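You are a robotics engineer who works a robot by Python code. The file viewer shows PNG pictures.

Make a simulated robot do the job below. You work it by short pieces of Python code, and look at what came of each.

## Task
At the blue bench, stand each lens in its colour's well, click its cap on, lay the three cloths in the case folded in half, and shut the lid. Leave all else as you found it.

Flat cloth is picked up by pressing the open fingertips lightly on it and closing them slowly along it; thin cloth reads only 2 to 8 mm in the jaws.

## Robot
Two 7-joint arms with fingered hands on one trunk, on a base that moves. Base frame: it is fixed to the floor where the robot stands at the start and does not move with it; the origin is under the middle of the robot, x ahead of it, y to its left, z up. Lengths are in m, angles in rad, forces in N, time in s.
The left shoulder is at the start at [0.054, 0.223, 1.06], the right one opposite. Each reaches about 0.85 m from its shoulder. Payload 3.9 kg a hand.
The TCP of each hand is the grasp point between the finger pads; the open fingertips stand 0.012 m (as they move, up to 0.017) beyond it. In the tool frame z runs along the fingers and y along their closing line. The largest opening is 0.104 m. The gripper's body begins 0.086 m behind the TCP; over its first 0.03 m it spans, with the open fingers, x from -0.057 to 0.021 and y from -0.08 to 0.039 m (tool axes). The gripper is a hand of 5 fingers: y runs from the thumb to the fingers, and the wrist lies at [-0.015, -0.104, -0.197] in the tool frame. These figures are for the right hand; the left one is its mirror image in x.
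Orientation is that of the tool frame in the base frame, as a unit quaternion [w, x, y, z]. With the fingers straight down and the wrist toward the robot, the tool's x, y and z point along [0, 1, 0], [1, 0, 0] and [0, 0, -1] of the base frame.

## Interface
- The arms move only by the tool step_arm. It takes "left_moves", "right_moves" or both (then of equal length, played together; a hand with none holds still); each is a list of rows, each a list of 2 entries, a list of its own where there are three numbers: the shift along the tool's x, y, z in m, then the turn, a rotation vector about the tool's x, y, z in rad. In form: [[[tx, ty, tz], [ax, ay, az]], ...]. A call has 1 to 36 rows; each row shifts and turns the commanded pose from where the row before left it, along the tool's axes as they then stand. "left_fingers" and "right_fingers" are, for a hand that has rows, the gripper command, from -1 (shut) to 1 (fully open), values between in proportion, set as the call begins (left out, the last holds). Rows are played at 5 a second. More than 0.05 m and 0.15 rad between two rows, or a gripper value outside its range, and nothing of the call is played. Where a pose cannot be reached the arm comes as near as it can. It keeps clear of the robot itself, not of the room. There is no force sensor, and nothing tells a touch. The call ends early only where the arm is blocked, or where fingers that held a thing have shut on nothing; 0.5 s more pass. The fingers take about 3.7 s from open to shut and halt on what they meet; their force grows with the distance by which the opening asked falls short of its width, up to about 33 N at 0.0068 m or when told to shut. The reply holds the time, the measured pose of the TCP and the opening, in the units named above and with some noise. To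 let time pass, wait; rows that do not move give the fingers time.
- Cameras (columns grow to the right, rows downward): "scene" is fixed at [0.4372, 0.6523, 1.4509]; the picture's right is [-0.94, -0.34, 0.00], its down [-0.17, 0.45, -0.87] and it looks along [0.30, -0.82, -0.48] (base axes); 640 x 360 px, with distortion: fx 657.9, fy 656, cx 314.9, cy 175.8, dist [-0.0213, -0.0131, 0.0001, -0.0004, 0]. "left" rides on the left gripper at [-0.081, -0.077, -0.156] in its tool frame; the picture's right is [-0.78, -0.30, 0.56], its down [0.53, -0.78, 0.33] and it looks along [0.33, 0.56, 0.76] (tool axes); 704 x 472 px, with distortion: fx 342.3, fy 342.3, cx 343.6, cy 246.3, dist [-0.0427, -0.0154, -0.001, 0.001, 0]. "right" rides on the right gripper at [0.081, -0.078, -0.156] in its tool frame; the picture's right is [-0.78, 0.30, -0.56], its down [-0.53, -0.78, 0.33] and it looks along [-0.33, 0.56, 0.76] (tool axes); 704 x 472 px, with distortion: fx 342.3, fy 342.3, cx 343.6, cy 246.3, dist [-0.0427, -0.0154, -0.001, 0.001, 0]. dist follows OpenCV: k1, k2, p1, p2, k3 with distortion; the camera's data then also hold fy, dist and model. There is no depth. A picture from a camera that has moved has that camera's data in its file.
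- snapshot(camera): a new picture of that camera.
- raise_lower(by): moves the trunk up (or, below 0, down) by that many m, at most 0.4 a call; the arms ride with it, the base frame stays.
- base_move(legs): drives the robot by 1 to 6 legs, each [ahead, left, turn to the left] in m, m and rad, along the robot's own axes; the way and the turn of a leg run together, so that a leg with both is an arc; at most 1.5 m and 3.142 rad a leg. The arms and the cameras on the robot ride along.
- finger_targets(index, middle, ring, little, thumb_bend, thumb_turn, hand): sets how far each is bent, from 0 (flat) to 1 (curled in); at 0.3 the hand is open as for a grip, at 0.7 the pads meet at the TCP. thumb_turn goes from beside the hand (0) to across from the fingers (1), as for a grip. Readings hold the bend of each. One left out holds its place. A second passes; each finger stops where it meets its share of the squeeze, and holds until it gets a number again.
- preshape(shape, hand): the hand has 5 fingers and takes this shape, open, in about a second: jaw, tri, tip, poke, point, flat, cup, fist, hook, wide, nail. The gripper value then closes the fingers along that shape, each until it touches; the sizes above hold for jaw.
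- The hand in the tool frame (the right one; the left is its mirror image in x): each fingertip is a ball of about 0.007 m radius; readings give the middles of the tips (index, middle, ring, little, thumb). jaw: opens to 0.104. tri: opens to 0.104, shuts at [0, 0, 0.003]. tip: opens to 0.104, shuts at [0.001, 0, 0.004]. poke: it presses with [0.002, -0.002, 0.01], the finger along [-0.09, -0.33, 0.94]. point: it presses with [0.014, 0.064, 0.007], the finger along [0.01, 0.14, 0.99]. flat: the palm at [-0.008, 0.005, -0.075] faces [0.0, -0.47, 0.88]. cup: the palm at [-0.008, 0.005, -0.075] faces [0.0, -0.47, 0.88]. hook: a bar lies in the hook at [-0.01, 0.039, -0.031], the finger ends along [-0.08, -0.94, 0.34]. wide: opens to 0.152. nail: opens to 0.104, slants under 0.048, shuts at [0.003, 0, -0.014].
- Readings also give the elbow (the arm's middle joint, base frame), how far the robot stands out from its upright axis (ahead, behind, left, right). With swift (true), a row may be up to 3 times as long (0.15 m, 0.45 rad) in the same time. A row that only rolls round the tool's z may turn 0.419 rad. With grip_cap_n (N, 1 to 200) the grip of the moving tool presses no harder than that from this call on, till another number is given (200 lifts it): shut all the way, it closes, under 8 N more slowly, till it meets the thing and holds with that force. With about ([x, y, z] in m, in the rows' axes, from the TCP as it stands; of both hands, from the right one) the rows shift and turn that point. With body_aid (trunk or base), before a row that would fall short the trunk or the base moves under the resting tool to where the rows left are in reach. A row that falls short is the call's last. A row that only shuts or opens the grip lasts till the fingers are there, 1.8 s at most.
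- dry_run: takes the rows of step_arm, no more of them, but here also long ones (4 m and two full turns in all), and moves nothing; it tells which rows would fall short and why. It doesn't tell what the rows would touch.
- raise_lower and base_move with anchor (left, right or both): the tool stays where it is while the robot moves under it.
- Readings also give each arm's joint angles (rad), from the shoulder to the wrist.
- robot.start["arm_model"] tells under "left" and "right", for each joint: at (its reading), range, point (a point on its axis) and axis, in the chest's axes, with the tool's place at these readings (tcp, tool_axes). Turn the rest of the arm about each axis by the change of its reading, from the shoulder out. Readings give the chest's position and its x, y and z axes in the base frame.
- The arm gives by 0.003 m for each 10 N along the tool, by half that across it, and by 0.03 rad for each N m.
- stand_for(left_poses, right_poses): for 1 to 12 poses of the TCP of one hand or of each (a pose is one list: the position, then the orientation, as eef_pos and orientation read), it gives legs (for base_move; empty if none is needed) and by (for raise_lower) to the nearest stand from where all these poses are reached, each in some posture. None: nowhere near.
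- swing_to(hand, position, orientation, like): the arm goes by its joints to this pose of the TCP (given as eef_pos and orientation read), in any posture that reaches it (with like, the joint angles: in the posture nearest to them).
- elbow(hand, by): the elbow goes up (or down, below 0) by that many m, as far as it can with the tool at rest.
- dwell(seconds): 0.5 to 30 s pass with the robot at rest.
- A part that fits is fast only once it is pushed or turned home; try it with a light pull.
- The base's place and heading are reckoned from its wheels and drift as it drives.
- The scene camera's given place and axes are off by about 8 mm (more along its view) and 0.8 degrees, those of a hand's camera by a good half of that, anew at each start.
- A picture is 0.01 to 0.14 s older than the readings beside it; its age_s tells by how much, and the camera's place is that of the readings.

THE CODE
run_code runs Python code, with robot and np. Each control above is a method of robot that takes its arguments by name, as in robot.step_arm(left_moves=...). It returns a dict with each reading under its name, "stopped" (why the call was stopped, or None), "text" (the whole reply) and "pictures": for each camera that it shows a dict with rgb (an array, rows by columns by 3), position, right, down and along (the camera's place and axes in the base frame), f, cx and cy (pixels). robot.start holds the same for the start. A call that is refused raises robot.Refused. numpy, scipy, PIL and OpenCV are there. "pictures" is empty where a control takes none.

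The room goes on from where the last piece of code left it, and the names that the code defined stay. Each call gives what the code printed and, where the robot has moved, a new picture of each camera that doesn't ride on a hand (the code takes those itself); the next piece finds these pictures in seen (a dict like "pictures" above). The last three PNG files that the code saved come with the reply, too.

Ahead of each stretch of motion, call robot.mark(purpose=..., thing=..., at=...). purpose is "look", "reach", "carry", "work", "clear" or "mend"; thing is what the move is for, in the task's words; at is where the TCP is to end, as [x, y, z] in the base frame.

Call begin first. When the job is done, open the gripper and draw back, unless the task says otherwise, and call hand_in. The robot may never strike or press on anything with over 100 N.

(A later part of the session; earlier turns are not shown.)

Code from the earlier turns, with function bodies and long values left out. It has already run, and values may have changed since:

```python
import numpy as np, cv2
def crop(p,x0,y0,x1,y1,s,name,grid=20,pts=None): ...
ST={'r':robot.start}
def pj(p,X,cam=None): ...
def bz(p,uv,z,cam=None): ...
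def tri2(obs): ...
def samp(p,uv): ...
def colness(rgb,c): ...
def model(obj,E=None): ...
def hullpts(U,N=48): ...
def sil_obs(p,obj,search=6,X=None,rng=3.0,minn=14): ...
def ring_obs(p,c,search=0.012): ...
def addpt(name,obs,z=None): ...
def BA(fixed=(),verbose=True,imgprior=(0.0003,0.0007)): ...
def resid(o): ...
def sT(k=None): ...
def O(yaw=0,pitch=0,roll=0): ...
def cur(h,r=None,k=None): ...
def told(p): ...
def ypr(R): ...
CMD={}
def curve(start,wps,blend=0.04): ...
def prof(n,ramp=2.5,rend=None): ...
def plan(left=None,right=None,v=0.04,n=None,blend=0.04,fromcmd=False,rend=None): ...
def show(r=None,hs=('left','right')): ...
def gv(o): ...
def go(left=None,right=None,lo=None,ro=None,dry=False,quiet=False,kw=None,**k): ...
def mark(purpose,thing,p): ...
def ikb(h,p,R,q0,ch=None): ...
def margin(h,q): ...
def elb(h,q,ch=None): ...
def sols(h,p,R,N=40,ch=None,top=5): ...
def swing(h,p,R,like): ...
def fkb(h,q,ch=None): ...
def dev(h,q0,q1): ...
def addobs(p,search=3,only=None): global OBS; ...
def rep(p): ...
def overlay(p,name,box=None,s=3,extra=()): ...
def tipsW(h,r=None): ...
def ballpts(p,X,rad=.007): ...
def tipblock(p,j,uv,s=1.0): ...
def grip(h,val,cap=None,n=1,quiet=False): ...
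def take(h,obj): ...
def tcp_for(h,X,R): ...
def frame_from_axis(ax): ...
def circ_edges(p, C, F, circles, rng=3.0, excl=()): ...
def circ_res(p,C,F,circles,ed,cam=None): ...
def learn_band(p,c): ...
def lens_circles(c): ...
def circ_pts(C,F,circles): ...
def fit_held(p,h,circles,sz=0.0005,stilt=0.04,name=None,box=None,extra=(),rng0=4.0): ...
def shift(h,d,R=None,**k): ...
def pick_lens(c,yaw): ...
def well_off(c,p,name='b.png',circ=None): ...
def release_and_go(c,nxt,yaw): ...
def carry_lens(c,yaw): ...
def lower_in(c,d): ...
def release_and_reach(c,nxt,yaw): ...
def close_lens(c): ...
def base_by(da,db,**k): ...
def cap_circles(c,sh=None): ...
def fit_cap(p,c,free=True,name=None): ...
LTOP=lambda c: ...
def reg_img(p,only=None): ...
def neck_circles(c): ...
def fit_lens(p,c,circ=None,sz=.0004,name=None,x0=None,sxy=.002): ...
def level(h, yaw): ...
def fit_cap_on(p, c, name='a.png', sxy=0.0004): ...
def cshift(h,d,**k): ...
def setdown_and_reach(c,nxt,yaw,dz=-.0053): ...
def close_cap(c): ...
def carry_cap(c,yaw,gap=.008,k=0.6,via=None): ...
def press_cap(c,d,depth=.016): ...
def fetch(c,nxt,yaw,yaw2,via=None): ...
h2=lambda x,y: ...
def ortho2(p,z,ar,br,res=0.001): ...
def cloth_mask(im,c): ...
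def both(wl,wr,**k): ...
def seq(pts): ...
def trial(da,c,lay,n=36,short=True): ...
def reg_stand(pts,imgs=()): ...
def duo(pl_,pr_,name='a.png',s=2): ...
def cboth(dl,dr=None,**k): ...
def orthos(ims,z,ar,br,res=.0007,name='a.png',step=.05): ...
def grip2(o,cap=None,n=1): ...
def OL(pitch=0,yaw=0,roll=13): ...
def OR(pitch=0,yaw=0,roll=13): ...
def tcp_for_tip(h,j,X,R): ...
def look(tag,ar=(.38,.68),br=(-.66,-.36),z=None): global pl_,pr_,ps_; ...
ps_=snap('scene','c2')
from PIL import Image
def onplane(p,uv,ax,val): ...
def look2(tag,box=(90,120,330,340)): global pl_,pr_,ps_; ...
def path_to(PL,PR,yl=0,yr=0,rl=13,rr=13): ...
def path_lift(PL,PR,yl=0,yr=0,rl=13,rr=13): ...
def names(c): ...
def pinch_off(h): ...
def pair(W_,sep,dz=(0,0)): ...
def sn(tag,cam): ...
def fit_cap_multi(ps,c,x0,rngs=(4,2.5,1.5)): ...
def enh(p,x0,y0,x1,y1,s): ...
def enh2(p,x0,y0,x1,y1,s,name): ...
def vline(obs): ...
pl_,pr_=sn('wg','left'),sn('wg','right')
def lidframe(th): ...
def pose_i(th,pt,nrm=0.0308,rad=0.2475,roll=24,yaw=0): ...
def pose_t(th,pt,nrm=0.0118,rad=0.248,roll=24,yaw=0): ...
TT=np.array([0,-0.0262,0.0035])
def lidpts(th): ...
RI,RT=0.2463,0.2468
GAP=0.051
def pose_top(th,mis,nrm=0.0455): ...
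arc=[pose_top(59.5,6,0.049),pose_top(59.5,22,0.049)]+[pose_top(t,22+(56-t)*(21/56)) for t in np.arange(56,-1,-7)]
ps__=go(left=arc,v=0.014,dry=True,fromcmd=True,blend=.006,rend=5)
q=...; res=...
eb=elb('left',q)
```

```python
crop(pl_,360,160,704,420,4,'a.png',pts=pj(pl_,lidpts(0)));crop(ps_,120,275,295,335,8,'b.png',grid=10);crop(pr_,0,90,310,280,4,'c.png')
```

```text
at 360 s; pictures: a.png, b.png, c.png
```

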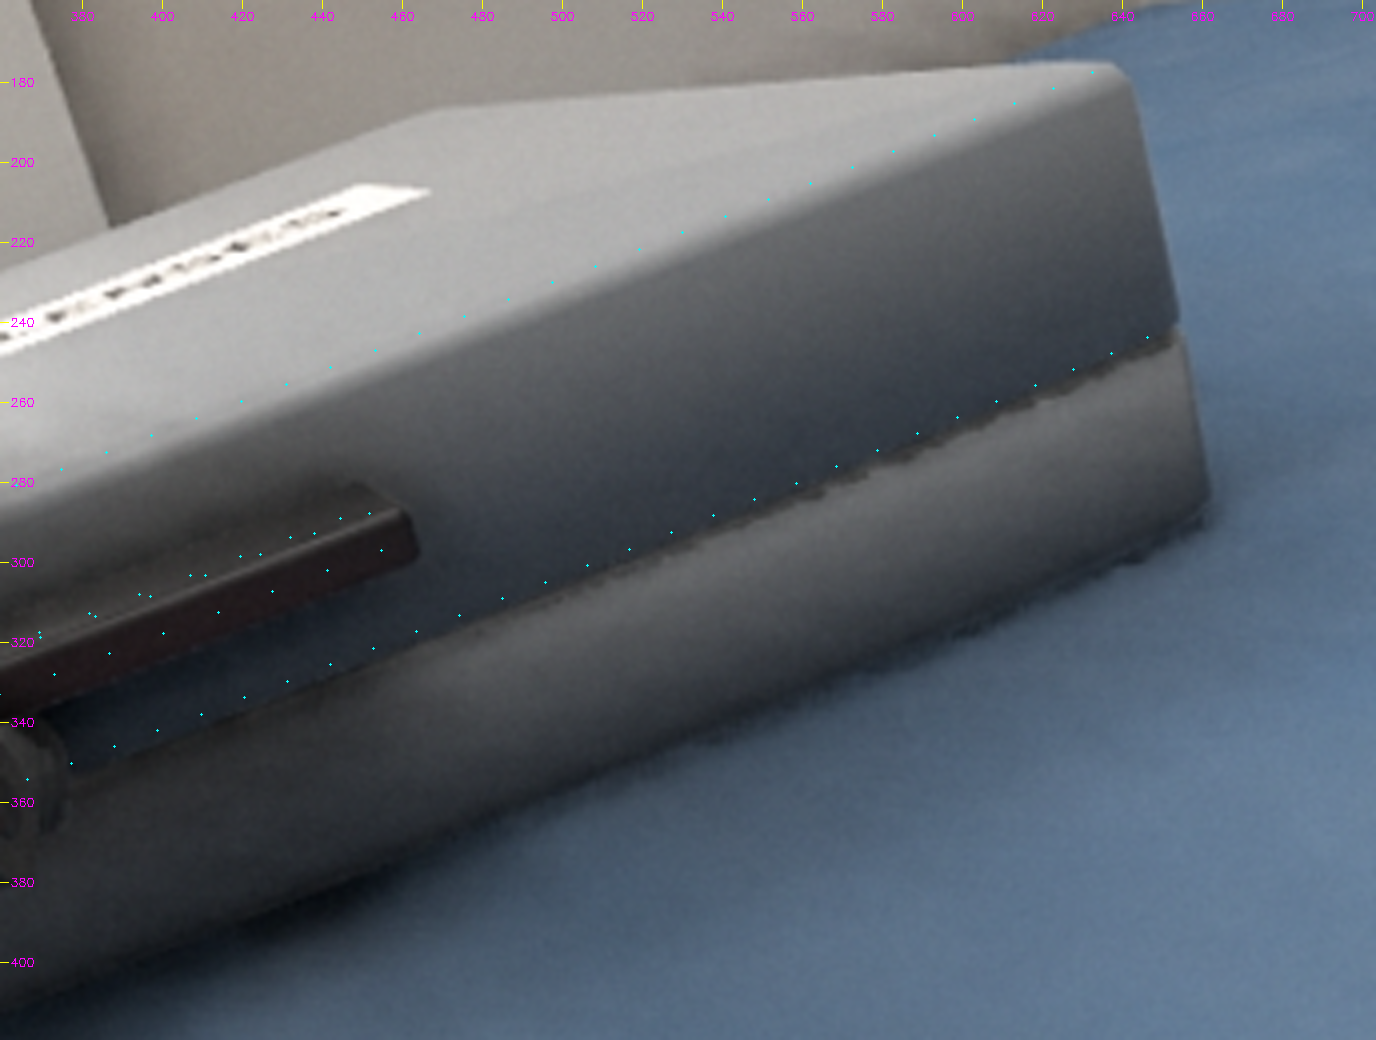

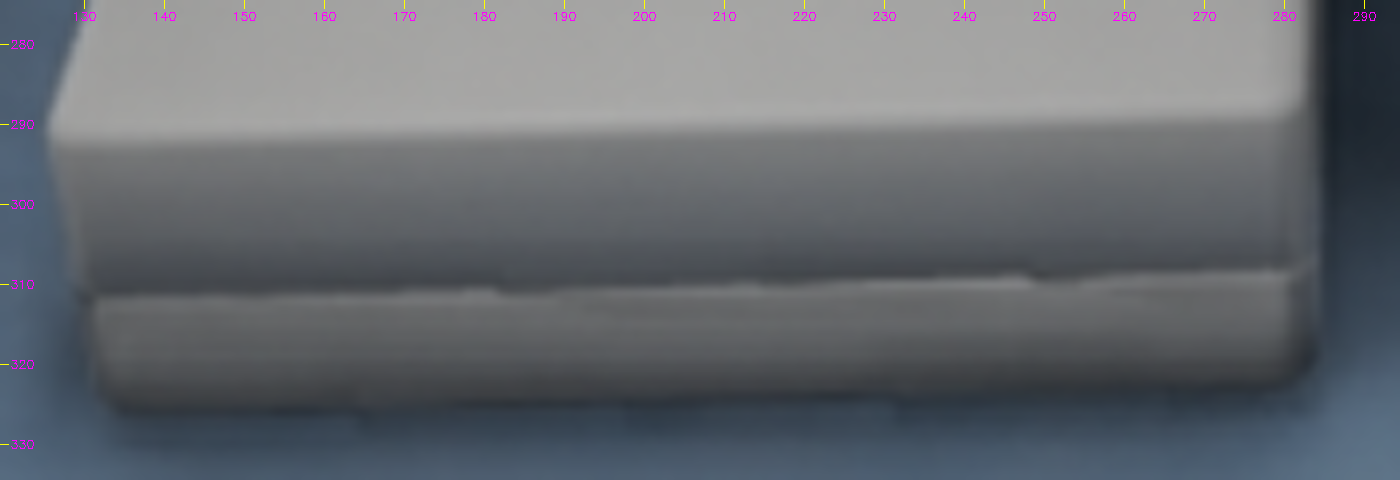

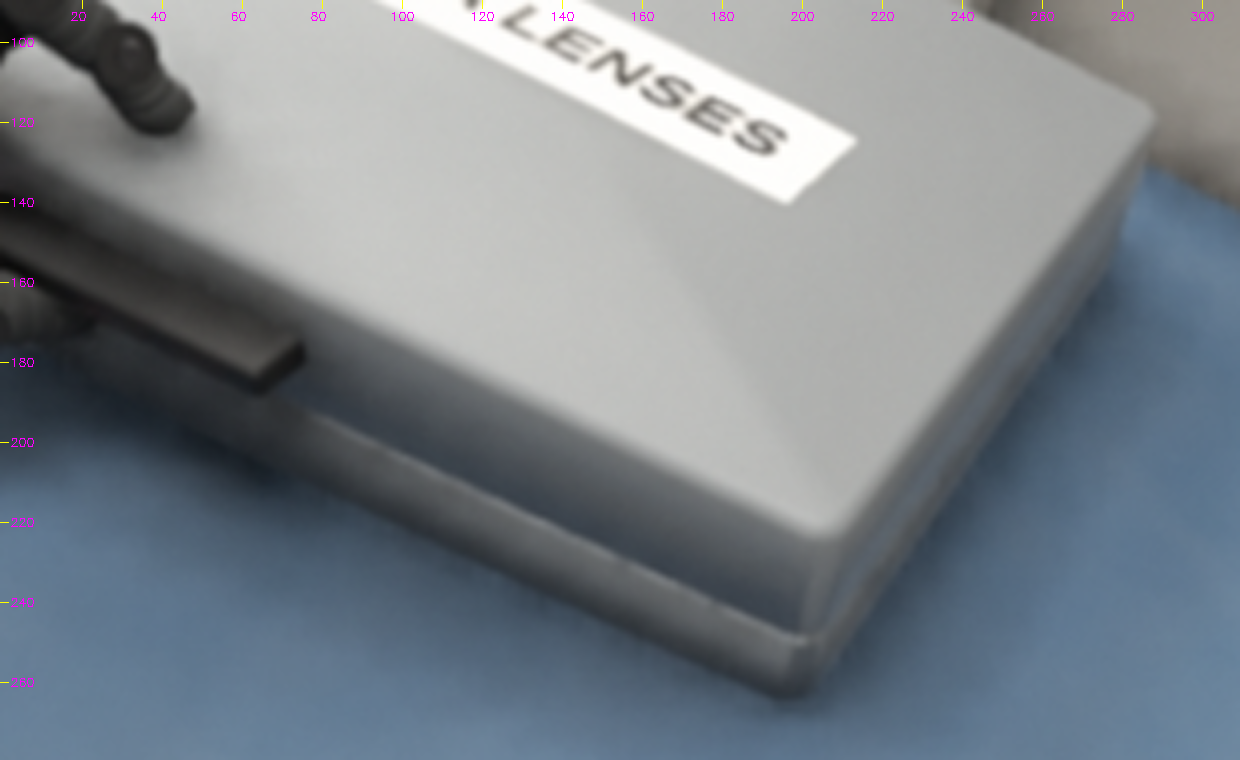

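```python
l0,Rl0=CMD['left']
wl=[(l0+[-0.035,0,0.002],Rl0),((0.60,-0.43,0.85),OL(36,0,20)),((0.56,-0.33,0.90),OL(20,0,15))]
wr=[(CMD['right'][0]+[-0.01,0,0],CMD['right'][1])]
_=both(wl,wr,v=0.025,dry=True,fromcmd=True,blend=.015)
mark('clear','lid',wl[-1][0])
r=both(wl,wr,v=0.025,fromcmd=True,blend=.015,lo=0.104,ro=0.104)
look2('end',(110,150,350,340))
Image.fromarray(np.hstack([sn('start','scene')['rgb'],ps_['rgb']])).save('c.png')
```

```text
12 rows: left hand would fall short: row 9, 10, 11, 12 (row 9: joint 4 at its end (1 is at the shoulder); short by 0.02 m and 0.052 rad; the last pose is in reach with the trunk moved by 0.05 m; with body_aid the robot looks for a place from which the rows are in reach)
left fingertips at the last pose, as now bent (base frame): [[0.664, -0.093, 0.903], [0.617, -0.087, 0.944], [0.607, -0.072, 0.945], [0.6, -0.061, 0.948], [0.621, -0.11, 0.887]]
right fingertips at the last pose, as now bent (base frame): [[0.838, -0.507, 0.912], [0.81, -0.539, 0.952], [0.813, -0.557, 0.956], [0.814, -0.569, 0.96], [0.792, -0.525, 0.902]]
left t 363.0 pos [ 583.7 -385.2  870.5] ypr [ -0.28  28.92 -17.49] open 0.0969 err [ 23.7 -55.2 -29.5] q [1.306, 1.014, -1.492, 2.51, 0.056, -1.255, 1.714] elbow [ 0.36 -0.01  0.98]
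    tips [[-0.1, 57.0, 2.6], [8.5, -3.8, -47.2], [25.6, -7.7, -56.7], [35.8, -7.7, -62.3], [-0.1, -58.7, 2.5]] [0.31, 0.93, 0.95, 0.96, 0.34, 0.97]
right t 363.0 pos [ 572.1 -780.1  910.3] ypr [-0.23 11.94 13.23] open 0.098 err [ 2.1 -0.1  0.3] q [1.473, 1.525, -1.258, 2.368, 1.026, -0.922, 1.079] elbow [ 0.21 -1.05  1.06]
    tips [[-0.3, 58.8, 2.2], [-8.9, -3.8, -47.0], [-25.4, -7.6, -55.6], [-36.0, -9.8, -62.1], [-0.2, -60.5, 1.3]] [0.31, 0.93, 0.95, 0.96, 0.33, 0.97]
at 367 s; pictures: scene, b.png, a.png, c.png
```

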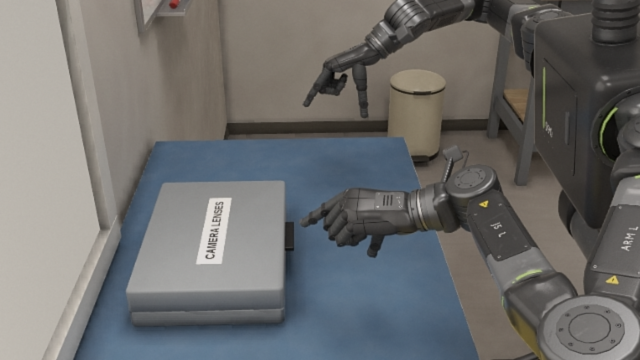

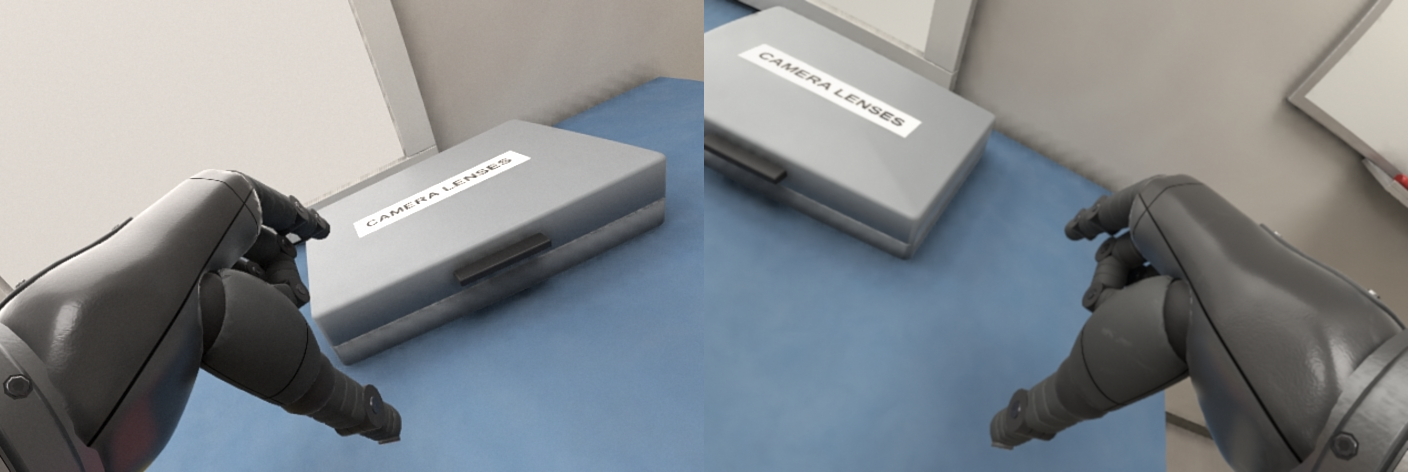

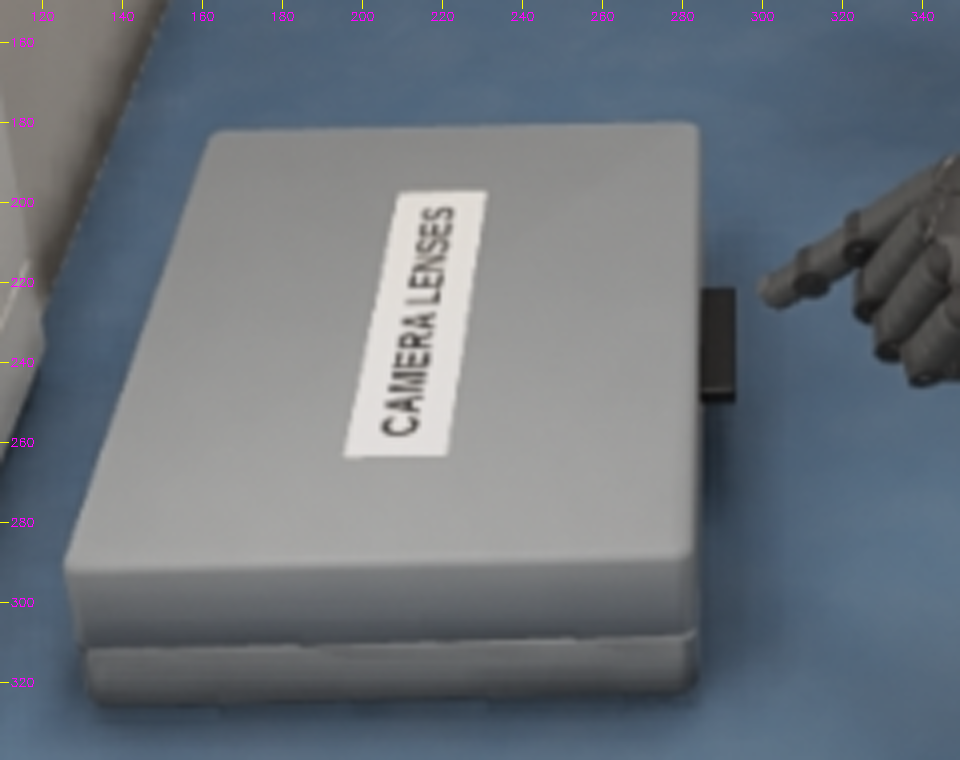

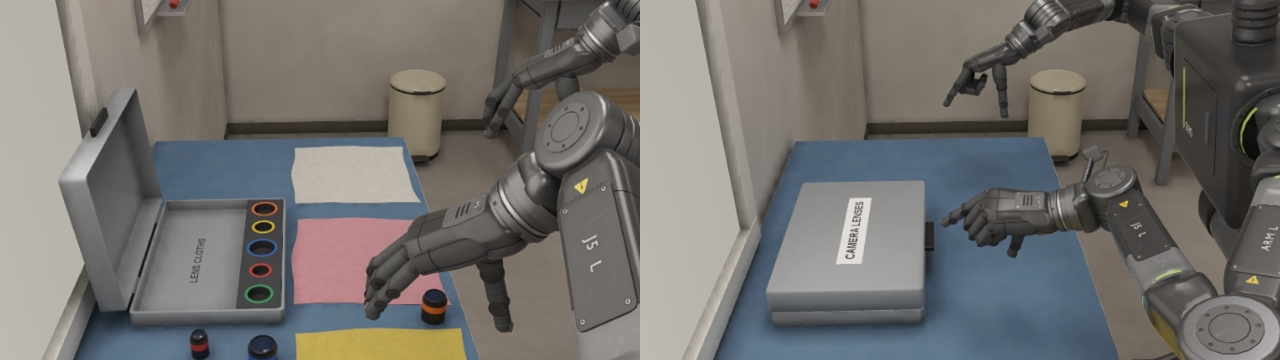

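Request:
hand_in()

```text
Handed in.
```

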